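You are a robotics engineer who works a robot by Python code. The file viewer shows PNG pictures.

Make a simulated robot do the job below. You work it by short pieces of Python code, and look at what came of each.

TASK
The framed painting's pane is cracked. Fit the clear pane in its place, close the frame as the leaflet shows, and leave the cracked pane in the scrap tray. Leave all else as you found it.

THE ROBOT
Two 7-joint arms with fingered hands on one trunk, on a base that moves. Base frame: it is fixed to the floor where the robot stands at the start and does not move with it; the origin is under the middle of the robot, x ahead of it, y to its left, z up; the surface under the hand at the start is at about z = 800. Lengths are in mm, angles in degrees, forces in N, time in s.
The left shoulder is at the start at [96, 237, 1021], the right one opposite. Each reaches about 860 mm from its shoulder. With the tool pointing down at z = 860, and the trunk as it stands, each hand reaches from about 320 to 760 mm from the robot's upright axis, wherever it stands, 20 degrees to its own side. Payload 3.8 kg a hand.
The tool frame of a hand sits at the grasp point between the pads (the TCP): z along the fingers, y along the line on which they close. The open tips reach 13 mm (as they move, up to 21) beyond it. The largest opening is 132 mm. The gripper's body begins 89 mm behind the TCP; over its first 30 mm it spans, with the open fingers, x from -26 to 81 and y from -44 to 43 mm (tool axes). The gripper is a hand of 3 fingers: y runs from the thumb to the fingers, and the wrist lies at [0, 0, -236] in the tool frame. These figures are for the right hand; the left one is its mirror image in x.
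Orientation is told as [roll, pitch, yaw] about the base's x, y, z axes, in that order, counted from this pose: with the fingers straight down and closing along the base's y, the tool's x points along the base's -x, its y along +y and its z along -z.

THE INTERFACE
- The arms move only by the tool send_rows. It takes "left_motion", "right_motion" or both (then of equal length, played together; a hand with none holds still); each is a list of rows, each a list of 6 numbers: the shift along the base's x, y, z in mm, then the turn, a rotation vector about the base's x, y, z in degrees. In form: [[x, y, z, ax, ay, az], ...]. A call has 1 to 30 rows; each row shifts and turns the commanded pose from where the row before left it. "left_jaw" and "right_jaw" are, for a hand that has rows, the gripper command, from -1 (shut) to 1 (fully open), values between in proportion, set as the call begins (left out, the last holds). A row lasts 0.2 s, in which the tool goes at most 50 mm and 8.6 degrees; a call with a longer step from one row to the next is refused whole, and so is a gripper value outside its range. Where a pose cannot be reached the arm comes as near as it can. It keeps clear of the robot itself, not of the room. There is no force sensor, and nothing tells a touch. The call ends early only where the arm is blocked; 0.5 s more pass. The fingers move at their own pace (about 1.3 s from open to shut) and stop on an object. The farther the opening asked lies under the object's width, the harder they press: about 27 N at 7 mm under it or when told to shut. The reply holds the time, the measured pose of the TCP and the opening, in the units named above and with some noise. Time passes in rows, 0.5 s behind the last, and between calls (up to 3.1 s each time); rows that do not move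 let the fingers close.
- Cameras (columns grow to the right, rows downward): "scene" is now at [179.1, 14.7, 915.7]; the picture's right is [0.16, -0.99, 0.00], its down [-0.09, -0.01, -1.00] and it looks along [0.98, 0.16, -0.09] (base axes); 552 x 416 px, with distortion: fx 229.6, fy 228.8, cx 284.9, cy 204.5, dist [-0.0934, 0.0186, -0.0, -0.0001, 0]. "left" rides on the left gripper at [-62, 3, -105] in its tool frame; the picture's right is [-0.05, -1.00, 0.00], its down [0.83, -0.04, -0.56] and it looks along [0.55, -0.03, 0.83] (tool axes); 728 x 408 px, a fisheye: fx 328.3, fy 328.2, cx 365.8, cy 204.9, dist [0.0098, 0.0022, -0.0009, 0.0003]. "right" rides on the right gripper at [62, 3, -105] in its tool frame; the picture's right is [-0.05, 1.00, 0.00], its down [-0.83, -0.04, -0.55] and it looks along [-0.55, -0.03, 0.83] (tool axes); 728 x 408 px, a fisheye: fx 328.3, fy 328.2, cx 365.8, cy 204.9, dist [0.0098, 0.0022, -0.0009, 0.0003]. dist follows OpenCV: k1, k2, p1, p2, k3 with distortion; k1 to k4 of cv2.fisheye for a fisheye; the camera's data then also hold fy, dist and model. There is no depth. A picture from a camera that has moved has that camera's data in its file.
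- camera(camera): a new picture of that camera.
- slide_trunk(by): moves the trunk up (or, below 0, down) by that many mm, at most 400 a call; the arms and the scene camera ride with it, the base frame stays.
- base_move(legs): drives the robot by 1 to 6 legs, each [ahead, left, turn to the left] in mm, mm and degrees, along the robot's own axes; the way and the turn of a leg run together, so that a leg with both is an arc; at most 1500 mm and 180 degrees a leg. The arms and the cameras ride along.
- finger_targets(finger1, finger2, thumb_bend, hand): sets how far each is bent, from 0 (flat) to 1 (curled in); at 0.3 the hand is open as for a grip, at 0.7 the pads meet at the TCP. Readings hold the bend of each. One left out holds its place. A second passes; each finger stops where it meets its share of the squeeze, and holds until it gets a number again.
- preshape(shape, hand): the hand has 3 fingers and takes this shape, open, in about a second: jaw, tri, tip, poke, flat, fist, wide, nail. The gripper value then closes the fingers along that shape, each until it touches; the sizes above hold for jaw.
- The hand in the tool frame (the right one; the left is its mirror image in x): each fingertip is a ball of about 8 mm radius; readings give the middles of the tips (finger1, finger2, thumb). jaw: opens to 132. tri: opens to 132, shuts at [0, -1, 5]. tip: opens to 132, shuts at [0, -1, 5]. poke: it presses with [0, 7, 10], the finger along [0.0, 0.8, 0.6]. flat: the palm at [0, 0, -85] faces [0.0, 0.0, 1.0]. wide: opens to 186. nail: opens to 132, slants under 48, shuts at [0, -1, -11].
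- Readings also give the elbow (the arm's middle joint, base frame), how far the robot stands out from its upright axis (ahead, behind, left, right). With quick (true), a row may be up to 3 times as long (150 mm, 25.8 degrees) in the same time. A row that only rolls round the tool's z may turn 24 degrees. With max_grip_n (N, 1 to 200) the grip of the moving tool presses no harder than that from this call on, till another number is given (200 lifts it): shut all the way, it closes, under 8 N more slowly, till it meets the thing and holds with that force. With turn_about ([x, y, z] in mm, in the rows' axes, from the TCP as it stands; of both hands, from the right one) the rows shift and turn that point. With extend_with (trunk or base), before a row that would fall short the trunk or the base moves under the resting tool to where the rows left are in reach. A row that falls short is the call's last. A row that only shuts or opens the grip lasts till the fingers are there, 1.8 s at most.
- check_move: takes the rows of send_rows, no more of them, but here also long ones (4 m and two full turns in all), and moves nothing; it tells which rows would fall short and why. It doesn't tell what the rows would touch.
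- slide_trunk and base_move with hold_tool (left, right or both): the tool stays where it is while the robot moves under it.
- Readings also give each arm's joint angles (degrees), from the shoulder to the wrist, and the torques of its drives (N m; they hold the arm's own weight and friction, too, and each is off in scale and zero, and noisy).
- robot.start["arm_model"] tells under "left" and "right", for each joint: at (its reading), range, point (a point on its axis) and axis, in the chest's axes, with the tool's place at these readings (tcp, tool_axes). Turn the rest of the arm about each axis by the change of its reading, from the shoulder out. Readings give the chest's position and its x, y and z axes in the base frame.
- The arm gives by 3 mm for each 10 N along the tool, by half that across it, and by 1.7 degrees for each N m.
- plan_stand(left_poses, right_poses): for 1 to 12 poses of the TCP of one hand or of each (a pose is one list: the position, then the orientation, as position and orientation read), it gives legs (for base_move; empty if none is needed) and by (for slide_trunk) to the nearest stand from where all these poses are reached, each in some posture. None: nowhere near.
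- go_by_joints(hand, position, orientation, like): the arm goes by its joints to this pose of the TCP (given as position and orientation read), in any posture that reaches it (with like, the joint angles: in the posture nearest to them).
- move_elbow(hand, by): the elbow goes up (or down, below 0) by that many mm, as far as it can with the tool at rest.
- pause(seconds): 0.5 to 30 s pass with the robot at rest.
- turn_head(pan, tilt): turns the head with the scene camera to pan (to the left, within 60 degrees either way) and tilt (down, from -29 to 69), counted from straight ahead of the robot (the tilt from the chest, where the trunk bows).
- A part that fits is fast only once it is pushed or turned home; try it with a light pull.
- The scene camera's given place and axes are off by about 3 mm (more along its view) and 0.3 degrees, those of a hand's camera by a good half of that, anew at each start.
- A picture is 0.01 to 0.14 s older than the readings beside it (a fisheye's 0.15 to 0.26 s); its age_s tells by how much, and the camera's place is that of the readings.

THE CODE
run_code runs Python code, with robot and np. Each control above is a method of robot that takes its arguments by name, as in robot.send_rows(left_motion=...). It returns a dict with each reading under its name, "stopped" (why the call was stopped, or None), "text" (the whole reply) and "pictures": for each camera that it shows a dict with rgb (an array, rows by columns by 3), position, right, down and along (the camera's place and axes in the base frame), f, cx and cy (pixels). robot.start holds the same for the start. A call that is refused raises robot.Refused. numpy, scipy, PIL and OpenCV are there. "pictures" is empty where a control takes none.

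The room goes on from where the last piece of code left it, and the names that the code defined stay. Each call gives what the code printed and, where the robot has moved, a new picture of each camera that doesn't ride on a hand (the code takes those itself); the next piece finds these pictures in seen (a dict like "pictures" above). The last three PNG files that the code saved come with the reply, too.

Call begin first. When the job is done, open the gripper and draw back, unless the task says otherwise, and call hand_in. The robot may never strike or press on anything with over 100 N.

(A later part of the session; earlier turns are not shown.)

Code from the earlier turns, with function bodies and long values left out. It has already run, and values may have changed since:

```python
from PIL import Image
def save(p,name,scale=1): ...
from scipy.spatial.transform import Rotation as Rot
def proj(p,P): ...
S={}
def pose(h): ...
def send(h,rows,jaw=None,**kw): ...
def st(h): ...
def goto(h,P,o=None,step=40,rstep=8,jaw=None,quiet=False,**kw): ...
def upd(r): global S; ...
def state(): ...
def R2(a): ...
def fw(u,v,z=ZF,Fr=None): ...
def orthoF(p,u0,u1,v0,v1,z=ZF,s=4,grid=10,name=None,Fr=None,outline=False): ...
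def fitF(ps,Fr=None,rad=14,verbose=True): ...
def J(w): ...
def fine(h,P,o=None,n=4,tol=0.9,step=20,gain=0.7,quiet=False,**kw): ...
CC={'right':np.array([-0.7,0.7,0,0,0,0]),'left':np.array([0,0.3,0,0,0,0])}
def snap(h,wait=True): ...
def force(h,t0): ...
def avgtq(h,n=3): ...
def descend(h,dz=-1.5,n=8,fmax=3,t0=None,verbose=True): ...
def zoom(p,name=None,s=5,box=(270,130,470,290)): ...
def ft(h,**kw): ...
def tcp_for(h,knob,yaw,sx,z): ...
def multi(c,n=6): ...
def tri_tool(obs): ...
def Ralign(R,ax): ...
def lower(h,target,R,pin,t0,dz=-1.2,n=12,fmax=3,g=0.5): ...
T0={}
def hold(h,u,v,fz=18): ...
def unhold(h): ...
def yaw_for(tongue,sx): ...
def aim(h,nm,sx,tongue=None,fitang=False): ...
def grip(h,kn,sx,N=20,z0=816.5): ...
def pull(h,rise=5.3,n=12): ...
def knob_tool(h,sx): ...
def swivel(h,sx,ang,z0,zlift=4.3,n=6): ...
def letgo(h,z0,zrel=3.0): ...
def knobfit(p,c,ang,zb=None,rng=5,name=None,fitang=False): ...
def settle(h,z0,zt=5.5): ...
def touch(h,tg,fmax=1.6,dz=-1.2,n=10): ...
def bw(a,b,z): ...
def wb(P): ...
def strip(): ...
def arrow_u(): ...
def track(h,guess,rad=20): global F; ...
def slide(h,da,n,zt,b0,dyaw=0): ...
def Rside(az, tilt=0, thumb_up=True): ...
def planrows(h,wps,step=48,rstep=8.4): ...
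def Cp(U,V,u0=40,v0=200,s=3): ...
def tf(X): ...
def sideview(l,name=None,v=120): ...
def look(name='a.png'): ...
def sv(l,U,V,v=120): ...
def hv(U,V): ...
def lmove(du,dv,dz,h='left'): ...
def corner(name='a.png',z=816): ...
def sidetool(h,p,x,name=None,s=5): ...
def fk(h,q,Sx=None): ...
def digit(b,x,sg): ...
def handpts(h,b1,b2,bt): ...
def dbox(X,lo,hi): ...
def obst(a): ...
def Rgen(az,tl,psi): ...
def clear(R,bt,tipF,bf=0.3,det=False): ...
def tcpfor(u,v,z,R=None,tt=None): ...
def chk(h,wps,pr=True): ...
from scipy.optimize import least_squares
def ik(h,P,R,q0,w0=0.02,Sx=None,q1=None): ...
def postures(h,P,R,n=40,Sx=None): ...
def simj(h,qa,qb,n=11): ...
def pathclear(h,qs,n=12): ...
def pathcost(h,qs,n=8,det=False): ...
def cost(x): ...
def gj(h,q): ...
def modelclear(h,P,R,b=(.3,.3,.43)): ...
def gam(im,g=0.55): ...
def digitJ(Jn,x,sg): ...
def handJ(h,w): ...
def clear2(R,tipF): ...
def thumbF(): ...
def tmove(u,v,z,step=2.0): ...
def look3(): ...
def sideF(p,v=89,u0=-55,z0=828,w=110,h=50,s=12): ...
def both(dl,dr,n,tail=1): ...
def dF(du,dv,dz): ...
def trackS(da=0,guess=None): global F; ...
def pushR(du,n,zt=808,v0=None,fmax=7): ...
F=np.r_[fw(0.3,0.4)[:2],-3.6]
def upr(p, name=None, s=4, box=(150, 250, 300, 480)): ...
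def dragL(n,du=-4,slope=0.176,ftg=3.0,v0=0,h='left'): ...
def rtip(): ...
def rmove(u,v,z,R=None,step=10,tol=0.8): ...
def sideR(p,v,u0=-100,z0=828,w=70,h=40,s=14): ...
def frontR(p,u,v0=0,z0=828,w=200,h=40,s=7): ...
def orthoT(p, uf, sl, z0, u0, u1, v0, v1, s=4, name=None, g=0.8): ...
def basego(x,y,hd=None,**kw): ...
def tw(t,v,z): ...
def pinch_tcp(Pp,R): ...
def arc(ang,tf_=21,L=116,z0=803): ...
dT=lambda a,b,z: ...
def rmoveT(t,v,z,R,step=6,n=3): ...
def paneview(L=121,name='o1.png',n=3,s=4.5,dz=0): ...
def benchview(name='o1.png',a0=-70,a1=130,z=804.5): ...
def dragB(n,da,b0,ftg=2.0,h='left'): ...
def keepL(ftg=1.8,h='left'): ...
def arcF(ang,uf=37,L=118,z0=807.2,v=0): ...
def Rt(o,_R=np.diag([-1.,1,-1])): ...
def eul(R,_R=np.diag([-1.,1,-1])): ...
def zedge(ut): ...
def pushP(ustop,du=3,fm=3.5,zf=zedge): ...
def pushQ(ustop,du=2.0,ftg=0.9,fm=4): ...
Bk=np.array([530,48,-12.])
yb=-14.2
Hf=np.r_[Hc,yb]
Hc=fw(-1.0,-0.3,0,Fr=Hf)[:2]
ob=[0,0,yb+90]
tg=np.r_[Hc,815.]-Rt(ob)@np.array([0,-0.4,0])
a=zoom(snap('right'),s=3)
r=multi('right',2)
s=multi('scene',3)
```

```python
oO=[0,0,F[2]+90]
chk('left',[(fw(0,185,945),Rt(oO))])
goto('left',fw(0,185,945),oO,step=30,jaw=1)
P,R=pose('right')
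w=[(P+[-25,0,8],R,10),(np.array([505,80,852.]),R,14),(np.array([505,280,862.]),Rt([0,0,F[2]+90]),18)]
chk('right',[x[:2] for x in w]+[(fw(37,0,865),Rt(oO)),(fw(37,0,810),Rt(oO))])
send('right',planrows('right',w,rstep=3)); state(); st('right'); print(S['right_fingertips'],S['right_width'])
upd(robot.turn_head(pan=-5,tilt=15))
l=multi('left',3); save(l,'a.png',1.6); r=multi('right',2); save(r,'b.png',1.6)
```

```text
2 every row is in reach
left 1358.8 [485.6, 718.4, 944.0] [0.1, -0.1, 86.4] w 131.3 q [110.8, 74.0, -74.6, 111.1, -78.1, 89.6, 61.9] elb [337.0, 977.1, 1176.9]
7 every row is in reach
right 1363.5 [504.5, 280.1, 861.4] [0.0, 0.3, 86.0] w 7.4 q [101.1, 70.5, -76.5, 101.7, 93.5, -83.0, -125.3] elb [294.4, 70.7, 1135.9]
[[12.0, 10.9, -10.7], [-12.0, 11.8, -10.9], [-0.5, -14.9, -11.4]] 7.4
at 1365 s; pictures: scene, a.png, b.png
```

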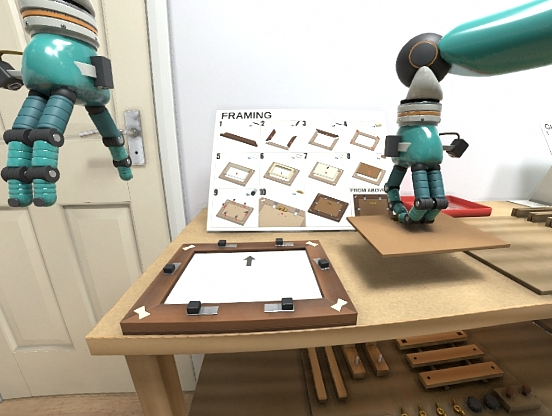

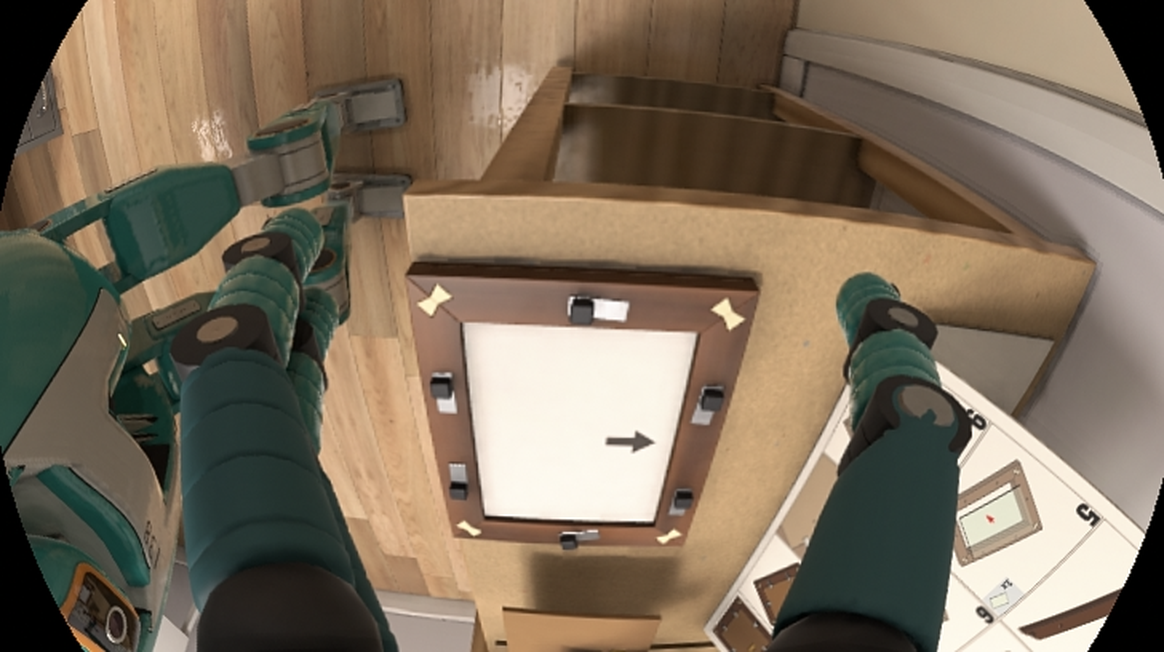

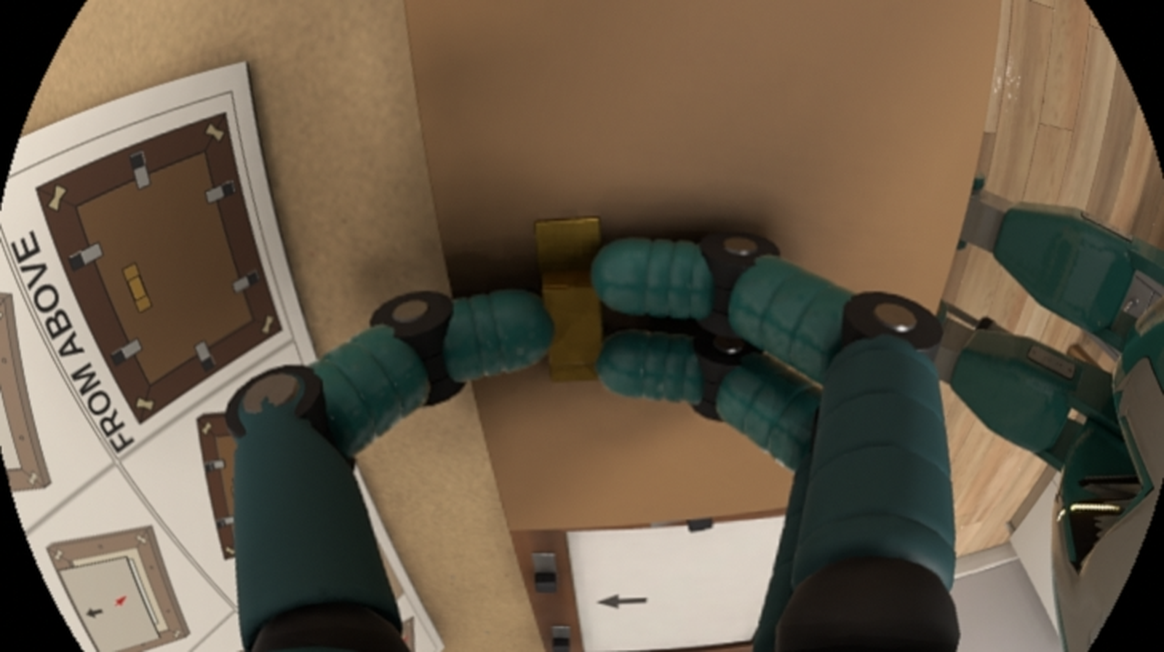

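```python
Fold=F.copy()
s=multi('scene',3)
print('left',fitF([l],Fr=F,rad=14)); print('scene',fitF([s],Fr=F,rad=14)); print(F)
orthoF(l,-110,110,-130,130,z=816.5,s=4,name='o1.png')
send('right',planrows('right',[(fw(37,0,862),Rt(oO),18)])); fine('right',fw(37,0,850),oO,step=5); state()
l=multi('left',4); r=multi('right',4); s=multi('scene',4)
save(l,'a.png',1.6); Image.fromarray(s['rgb'][150:350,100:380]).resize((1120,800),Image.BICUBIC).save('b.png')
```

```text
[[79.7, 105.3, 154.2], [79.6, -99.6, 158.0], [-76.2, 106.0, 156.3], None]
left [474.57 535.57  -3.94]
[None, None, None, None]
too few keys
scene [472.9  532.86  -3.86]
[472.9  532.86  -3.86]
right 1370.9 [508.1, 530.7, 849.0] [-0.1, 0.4, 86.5] w 7.2 q [110.4, 33.2, -78.2, 85.0, 90.5, -85.9, -104.2] elb [389.2, 260.2, 1109.8]
at 1371 s; pictures: scene, o1.png, a.png, b.png
```

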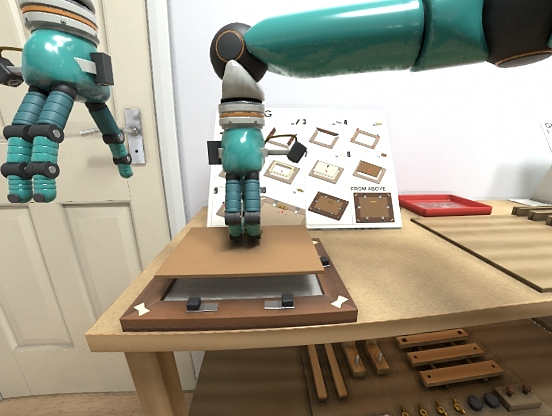

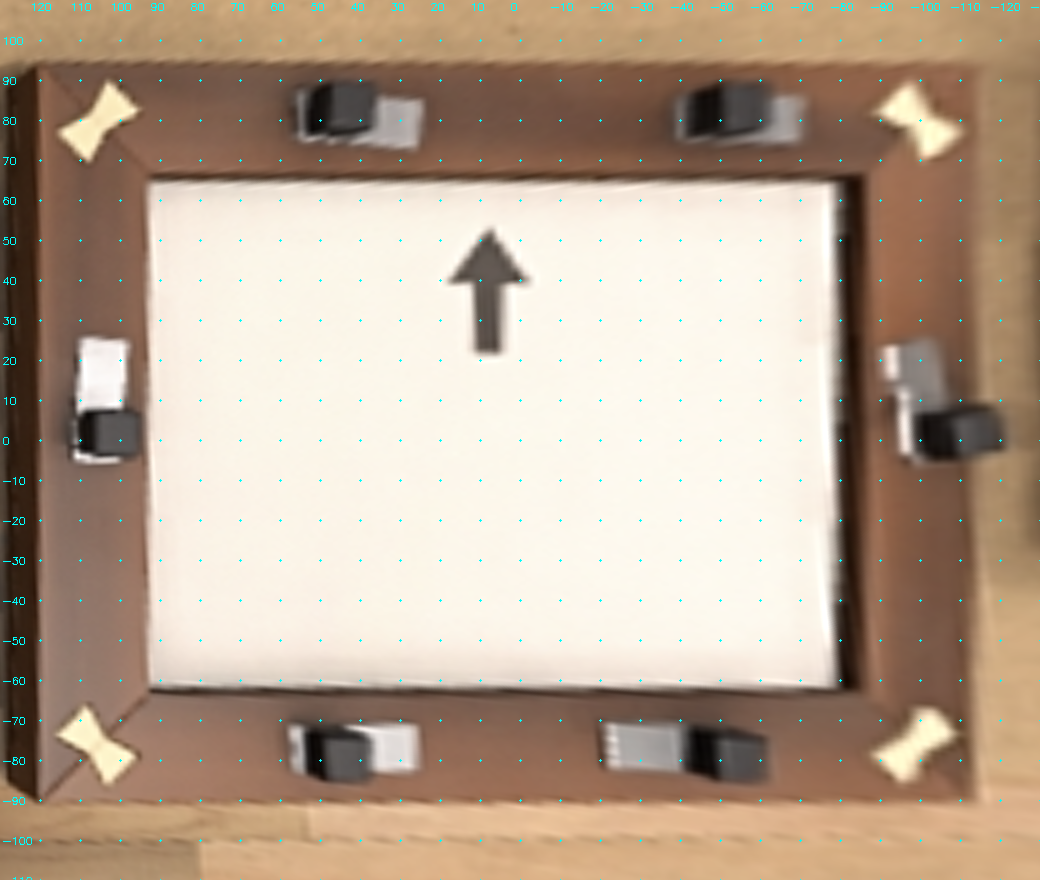

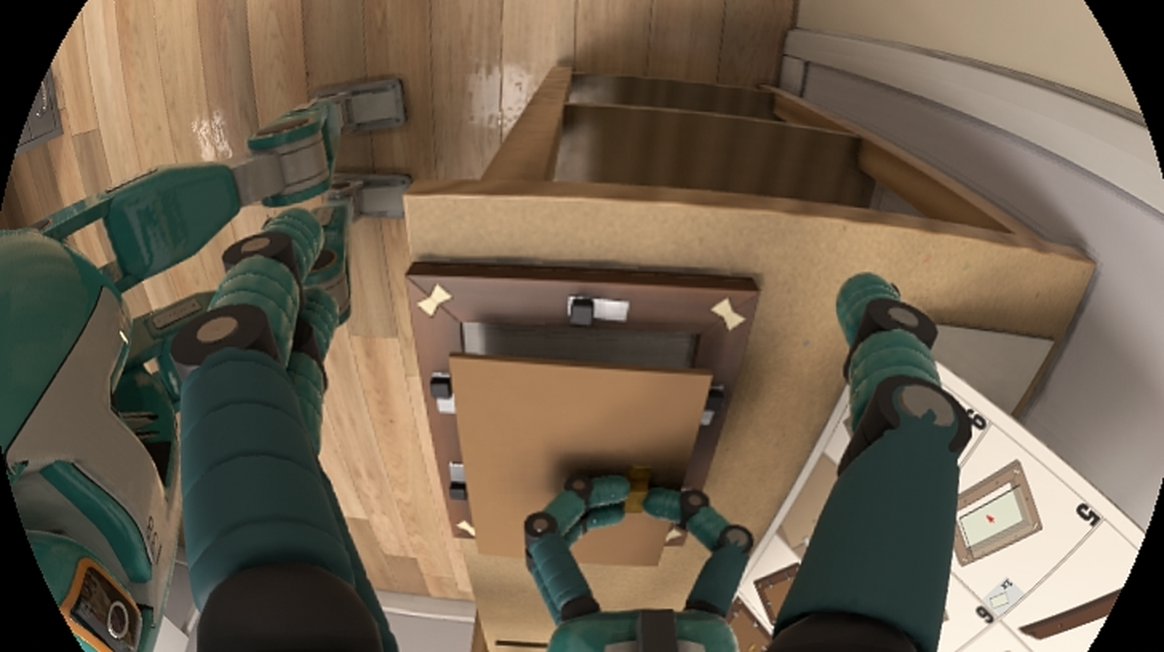

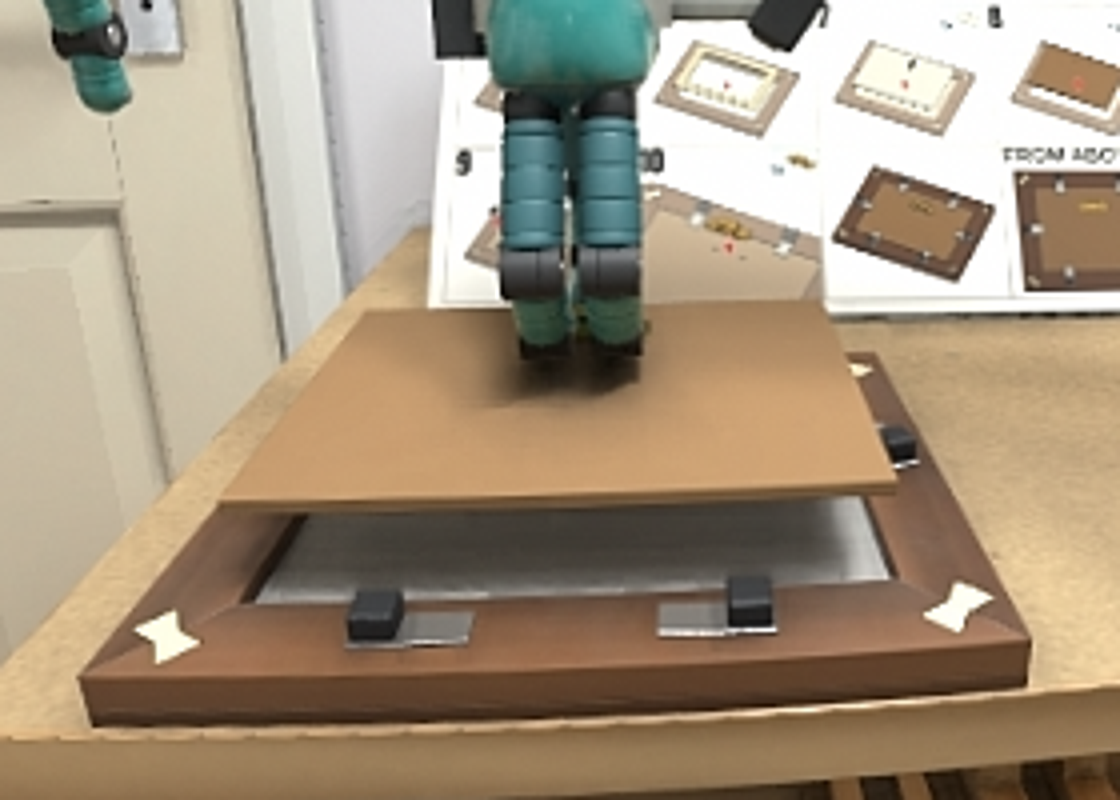

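```python
print(CC)
def padj(p,d):
    q=dict(p); Rr=Rot.from_rotvec(d[:3],degrees=True).as_matrix()
    for k in('right','down','along'): q[k]=Rr@np.array(p[k],float)
    q['position']=np.array(p['position'],float)+d[3:]; return q
def fw3(A): A=np.array(A,float); return np.c_[A[:,:2]@R2(F[2]).T+F[:2],A[:,2]]
def camfit(p,X,U,sr=0.6,stn=2.5):
    X=fw3(X);U=np.array(U,float)
    s_=least_squares(lambda d: np.r_[((proj(padj(p,d),X)-U)/0.4).ravel(),d[:3]/sr,d[3:]/stn],np.zeros(6))
    print('cam',s_.x.round(2),(proj(padj(p,s_.x),X)-U).round(1).tolist()); return padj(p,s_.x)
sc=lambda x,y:(100+x/4-0.5,150+y/4-0.5); lc=lambda x,y:(x/1.6-0.5,y/1.6-0.5)
Z=816.5
s2=camfit(s,[(-93,118,Z),(-93,-118,Z),(93,-118,Z),(-65.5,90.5,Z),(-65.5,-90.5,Z)],[sc(80,678),sc(1031,640),sc(878,352),sc(243,603),sc(897,579)])
l2=camfit(l,[(-93,118,Z),(93,118,Z),(93,-118,Z),(-93,-118,Z),(-65.5,90.5,Z),(65.5,90.5,Z)],[lc(409,277),lc(758,292),lc(681,545),lc(453,537),lc(461,322),lc(697,332)])
BC=np.array([[-64,89,0],[-64,-89,0],[64,89,0],[64,-89,0.]])
def bpts(x): return BC@Rot.from_euler('xyz',x[3:],degrees=True).as_matrix().T+x[:3]
Us=np.array([sc(220,499),sc(895,484),sc(366,311),sc(822,299)]); Ul=np.array([lc(450.5,355),lc(478,553),lc(711,375),lc(660,566)])
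s_=least_squares(lambda x: np.r_[(proj(s2,fw3(bpts(x)))-Us).ravel(),(proj(l2,fw3(bpts(x)))-Ul).ravel()],np.r_[0,0,850,0,0,0.])
print(s_.x.round(1),s_.fun.round(1)); print(bpts(s_.x).round(1)); print(tf(pose('right')[0]),S['right_orientation'])
```

```text
{'right': array([-0.7,  0.7,  0. ,  0. ,  0. ,  0. ]), 'left': array([0. , 0.3, 0. , 0. , 0. , 0. ])}
cam [ 0.28  0.16  0.18 -0.79 -1.01 -2.01] [[0.7, -0.3], [-0.2, -0.0], [-0.3, -0.2], [-0.9, 0.3], [0.6, 0.2]]
cam [ 0.15 -0.3   0.2  -3.15  0.42  5.93] [[-0.8, -0.6], [-1.1, 0.3], [0.2, -0.1], [0.3, -0.1], [0.2, 0.1], [1.3, 0.4]]
[ -0.2   1.7 851.2   0.1  -2.8  -0. ] [-0.1  0.4 -0.7 -1.1  0.3 -0.8 -0.5 -0.7  1.   0.7  1.3 -0.7 -1.  -0.2 -2.3 -0.6]
[[-64.1  90.8 848.1]
 [-64.1 -87.2 847.9]
 [ 63.7  90.7 854.4]
 [ 63.7 -87.3 854.2]]
[ 35.37   0.02 849.2 ] [-0.1, 0.4, 86.5]
at 1371 s; pictures: none, as the robot has not moved
```

```python
oB2=[0,0.3,86.4]
goto('right',fw(36.5,-1.3,835),oB2,step=5,quiet=True); fine('right',fw(36.5,-1.3,833),oB2,tol=0.7,quiet=True)
T0['right']=avgtq('right',2)
def lowerB(zt,u,v,dz=-1.5,fm=2.0,o=None,h='right'):
    for i in range(20):
        P,R=pose(h); e=tf(P)
        if e[2]<=zt: break
        rv=0.3*Rot.from_matrix(Rt(o)@R.T).as_rotvec(degrees=True)
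        send(h,[list(np.r_[dF(0.35*(u-e[0]),0.35*(v-e[1]),dz),rv]),[0]*6]); f=force(h,T0[h])
        print(tf(pose(h)[0]).round(1),f.round(1))
        if f[2]>fm: print('contact'); break
lowerB(823.5,36.5,-1.3,dz=-2,o=oB2)
def bview():
    state(); l=multi('left',4); r=multi('right',3); s=multi('scene',4)
    Image.fromarray(l['rgb'][165:360,245:485]).resize((1200,975),Image.BICUBIC).save('a.png')
    Image.fromarray(s['rgb'][225:340,110:370]).resize((1300,575),Image.BICUBIC).save('b.png')
    Image.fromarray(gam(orthoF(r,-100,100,-70,130,z=817,s=5),0.75)).save('o1.png'); return l,r,s
l,r,s=bview()
```

```text
[ 37.5  -0.1 831.6] [-0.4 -0.4  1. ]
[ 36.9  -1.4 828.6] [-0.3 -0.2  0.8]
[ 37.3  -1.3 827.8] [-0.1 -0.1  0.9]
[ 36.1  -1.3 824.9] [-0.1  0.  -0.1]
[ 36.4  -0.6 824.4] [-0.2 -0.3  0.9]
[ 36.2  -1.1 821.1] [ 0.1 -0.1 -0.3]
at 1380 s; pictures: scene, a.png, b.png, o1.png
```

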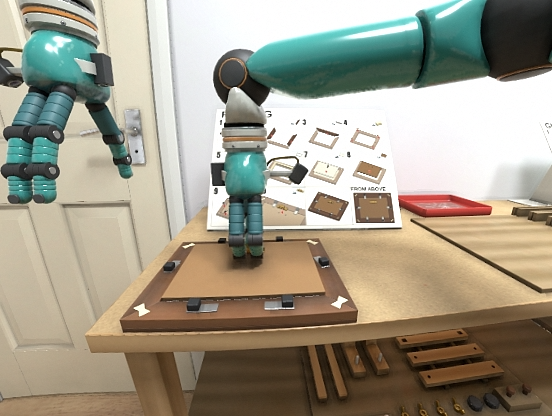

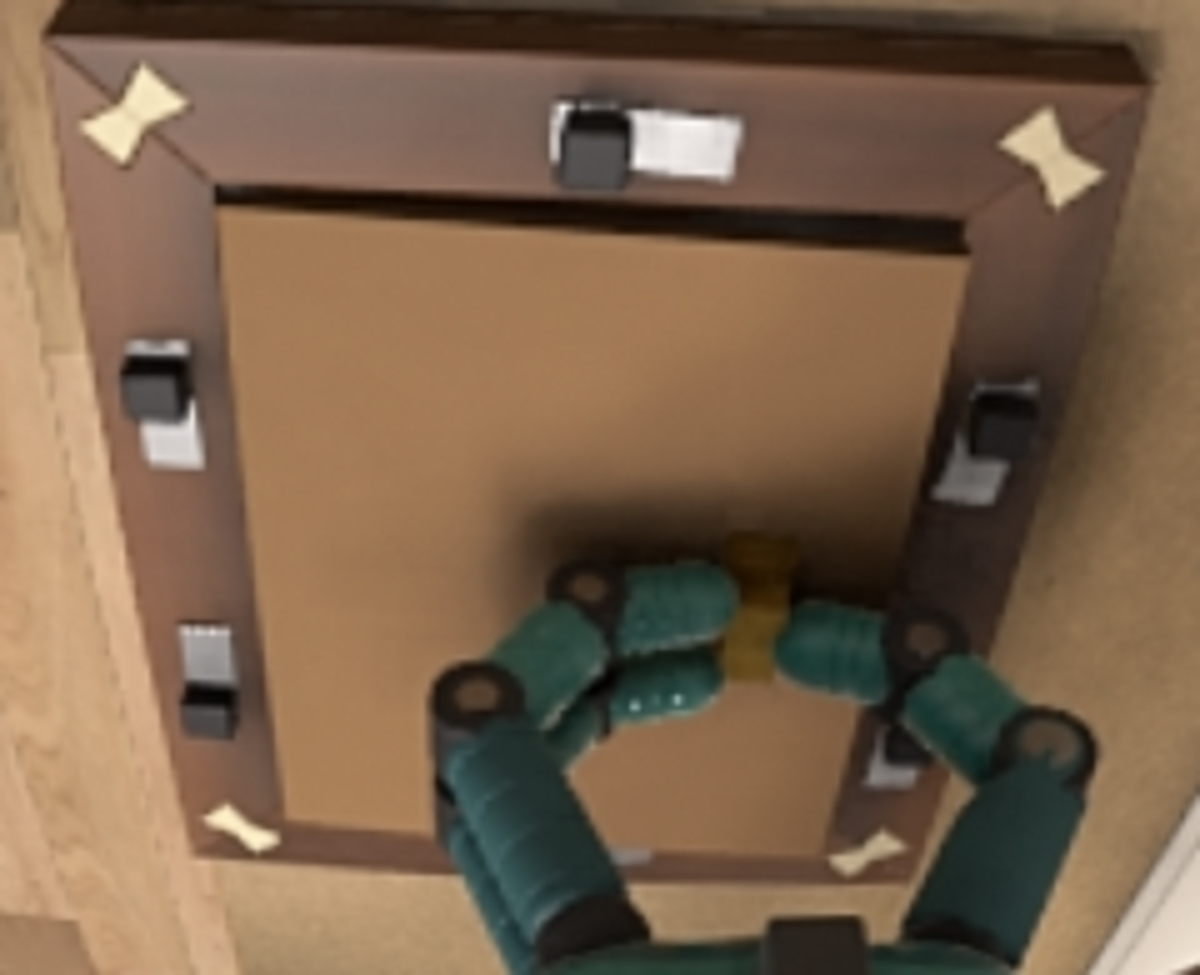

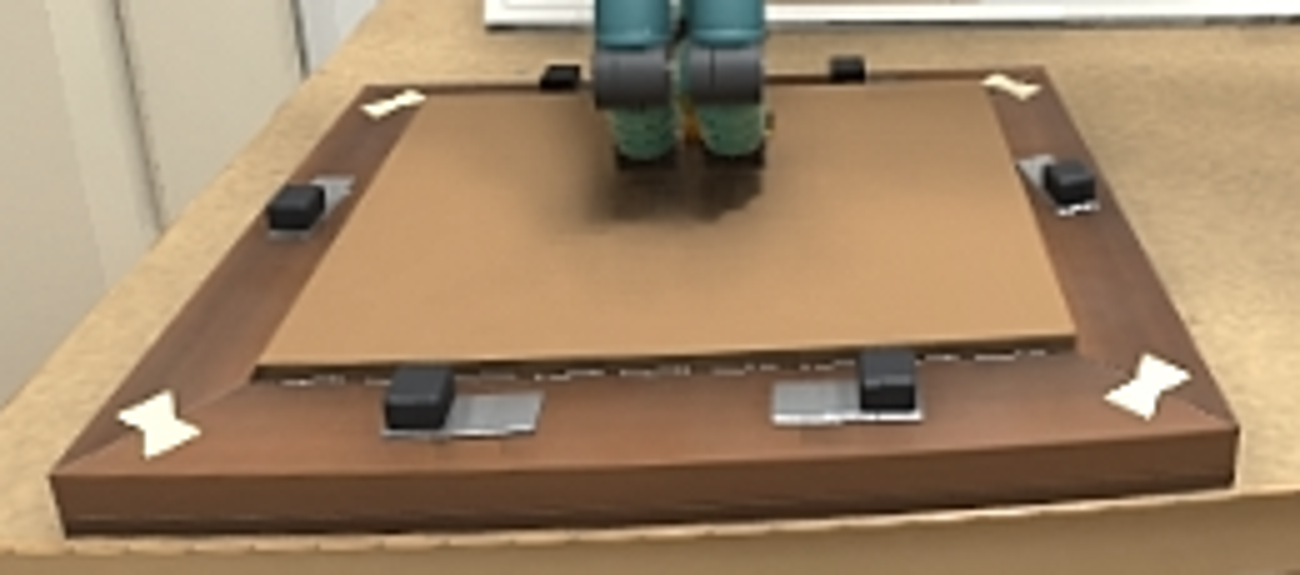

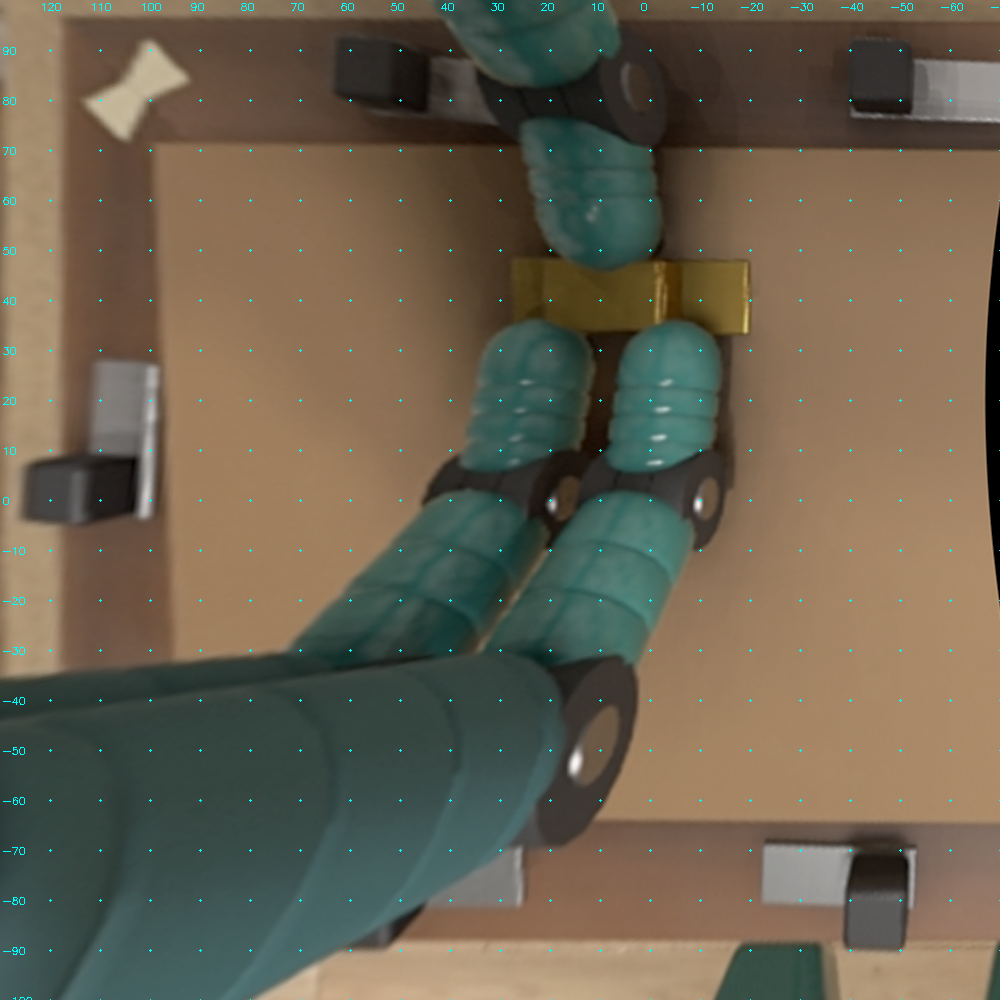

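```python
lowerB(815,35.8,-1.1,dz=-1.2,o=oB2,fm=2.2)
l,r,s=bview()
```

```text
[ 35.8  -0.3 819.6] [-0.1 -0.   0.7]
[ 36.7  -2.2 818.7] [-0.   0.1  0.3]
[ 36.1  -1.5 817. ] [-0.2 -0.1  1.2]
[ 35.   -1.6 816.6] [-0.2  0.2  1. ]
[ 36.5  -1.7 815.3] [-0.2  0.   2. ]
[ 36.5  -1.7 815.2] [-0.1 -0.1  3.9]
contact
at 1383 s; pictures: scene, a.png, b.png, o1.png
```

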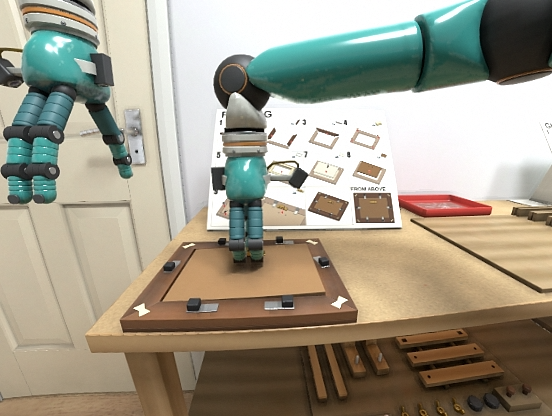

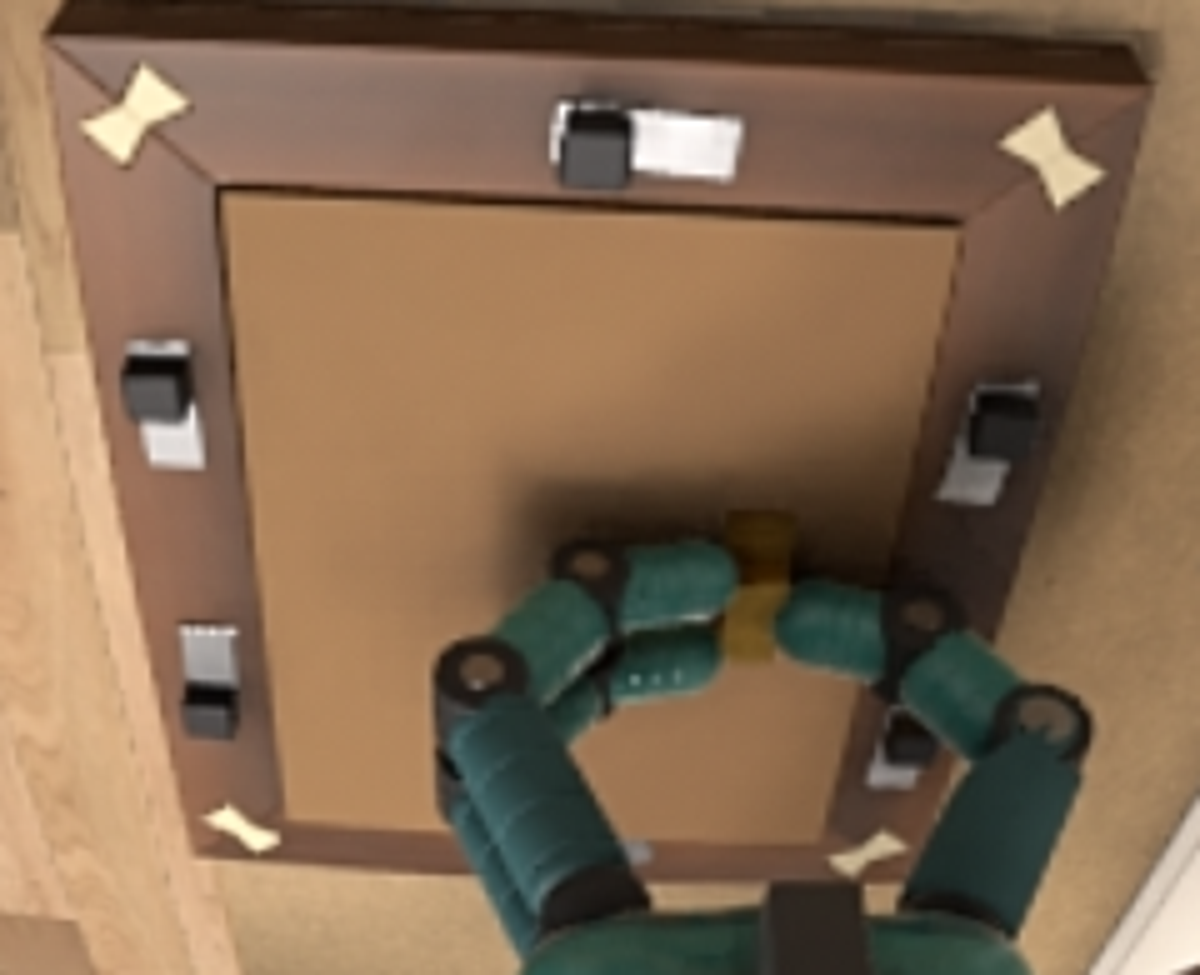

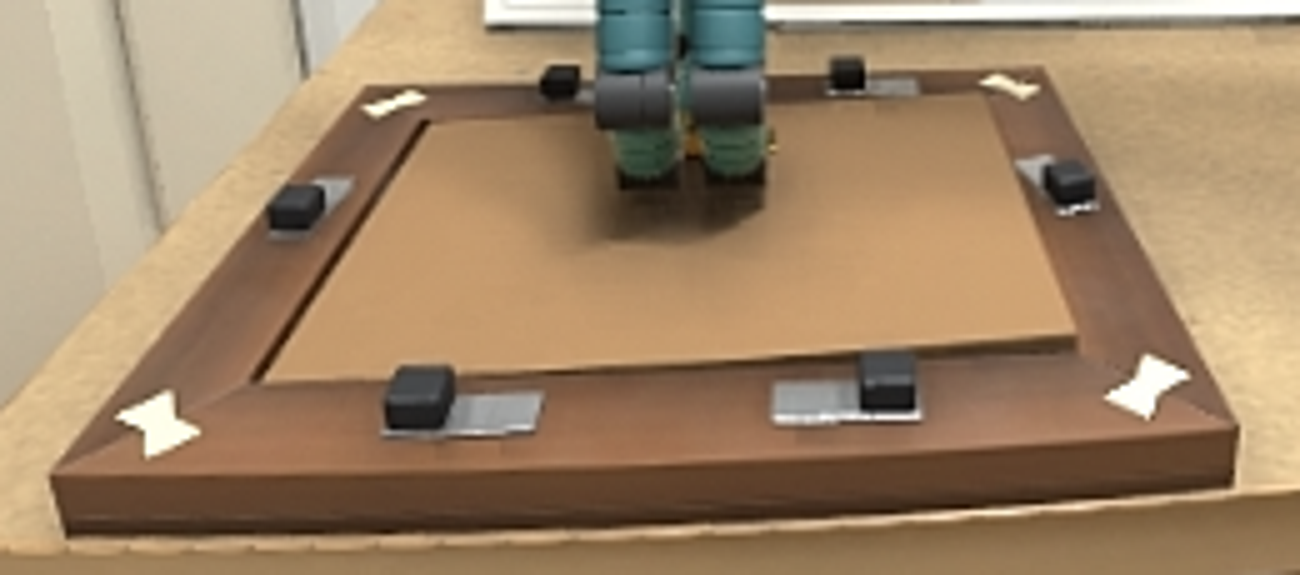

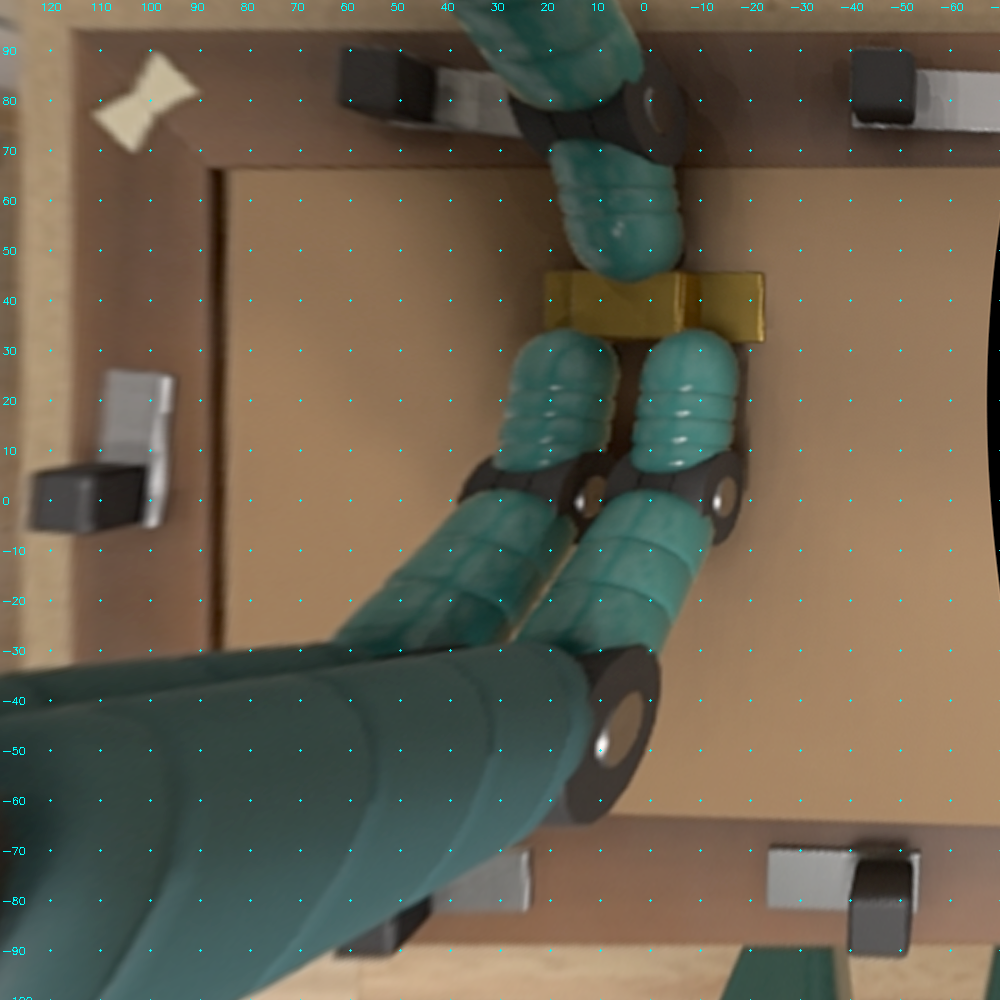

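```python
for i in range(4):
    send('right',[list(np.r_[dF(-0.15,0.7,0),0,0,0]),[0]*6]); f=force('right',T0['right']); print(tf(pose('right')[0]).round(1),f.round(1))
    if f[2]<1.2 or abs(f[1])>3: break
l,r,s=bview()
```

```text
[ 36.8  -1.4 814.8] [-0.3 -1.2  3.6]
[ 36.3  -0.9 814.8] [ 0.3 -1.4  3.3]
[ 35.7  -0.4 814.2] [-0.2 -0.4  1.3]
[ 35.7  -0.4 814.3] [0.1 0.3 0.1]
at 1386 s; pictures: scene, a.png, b.png, o1.png
```

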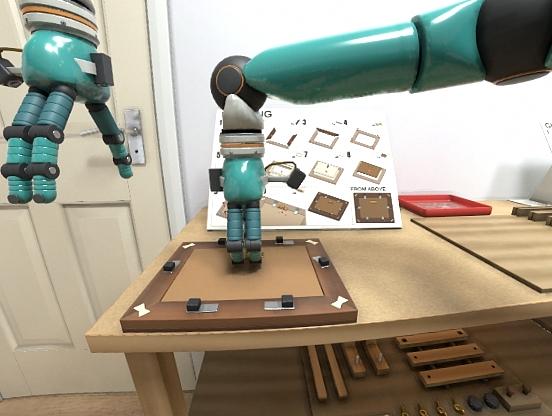

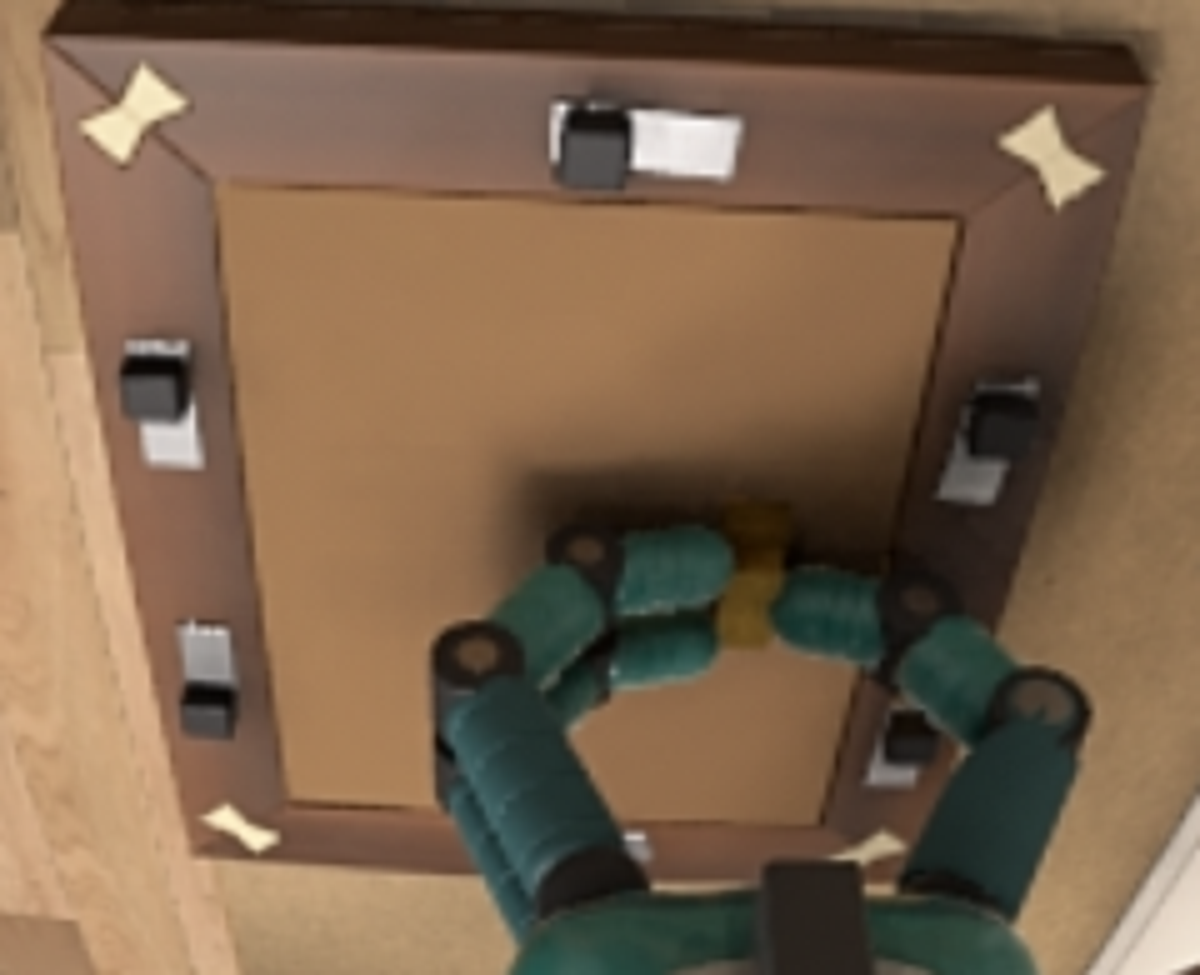

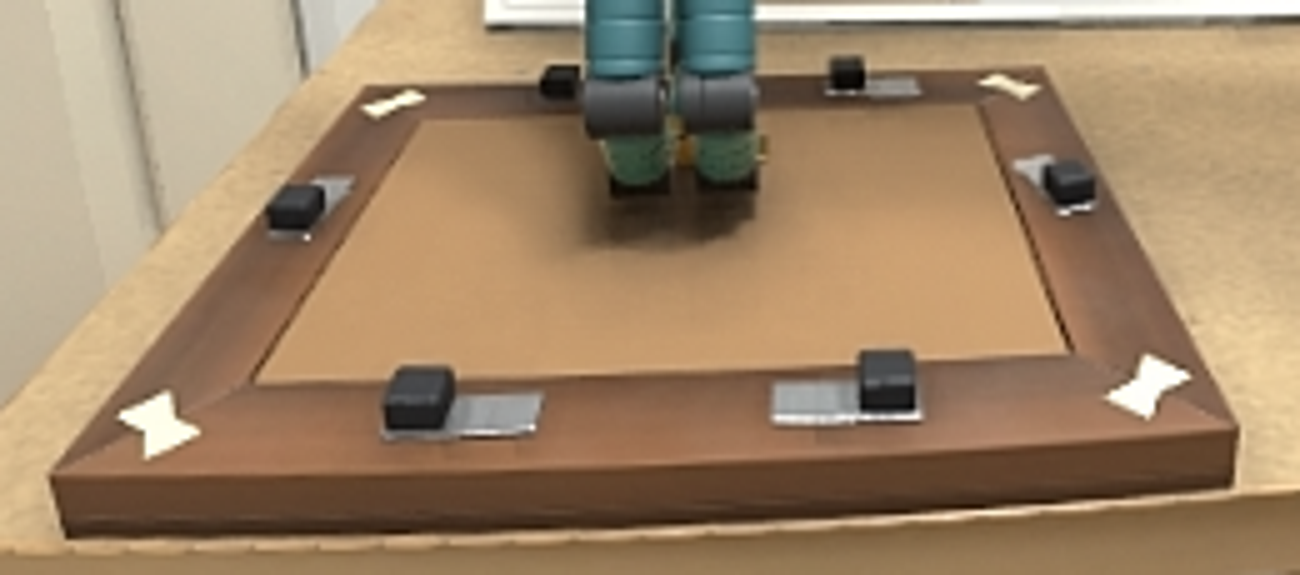

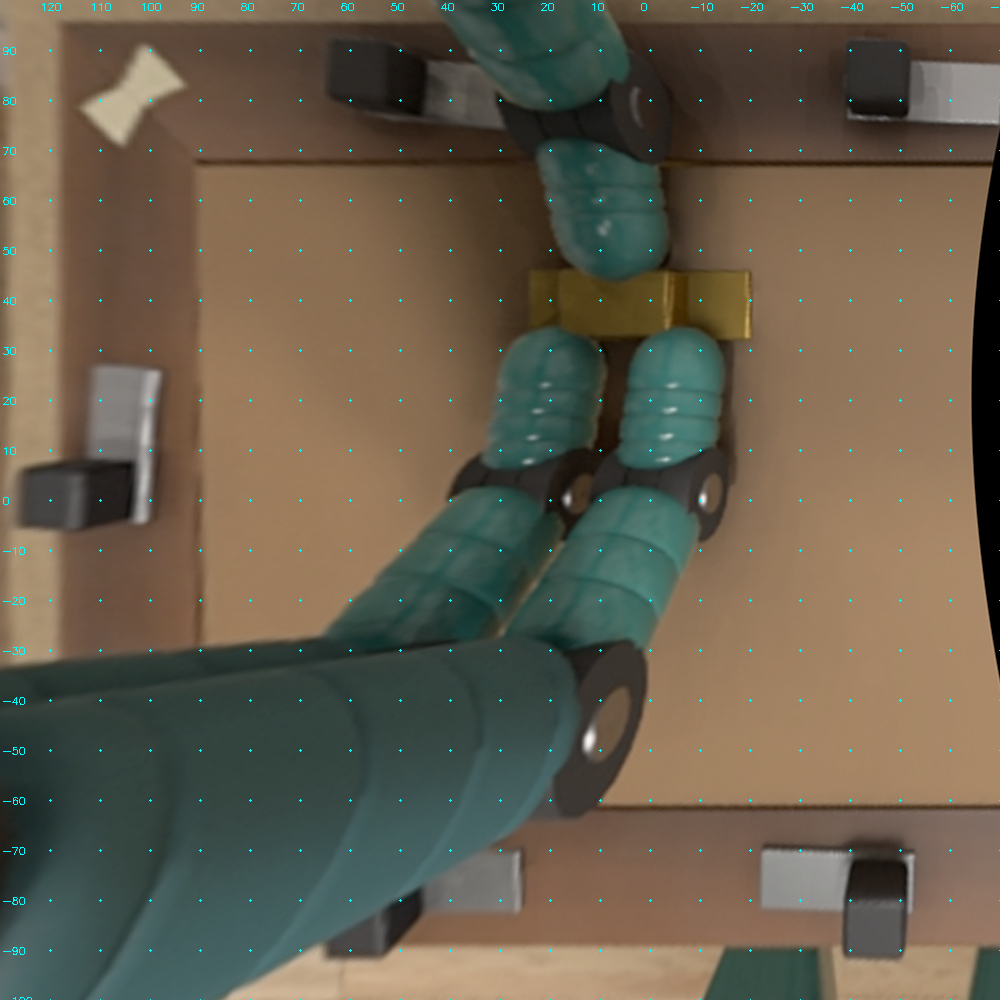

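```python
lowerB(808,35.6,-0.6,dz=-1.0,o=oB2,fm=2.5)
send('right',[[0]*6],jaw=J(22)); state(); print(S['right_position'],force('right',T0['right']))
send('right',[[0,0,4,0,0,0]]*3+[[0,0,15,0,0,0]]*3+[[0]*6])
l,r,s=bview()
```

```text
[ 36.9  -0.3 813.3] [-0.1 -0.   1.1]
[ 36.4  -0.1 813.3] [ 0.2 -0.2  0.5]
[ 36.4  -0.1 813.2] [-0.1 -0.3  3.4]
contact
[507.8, 532.4, 811.6] [0.87 0.33 0.97]
at 1392 s; pictures: scene, a.png, b.png, o1.png
```

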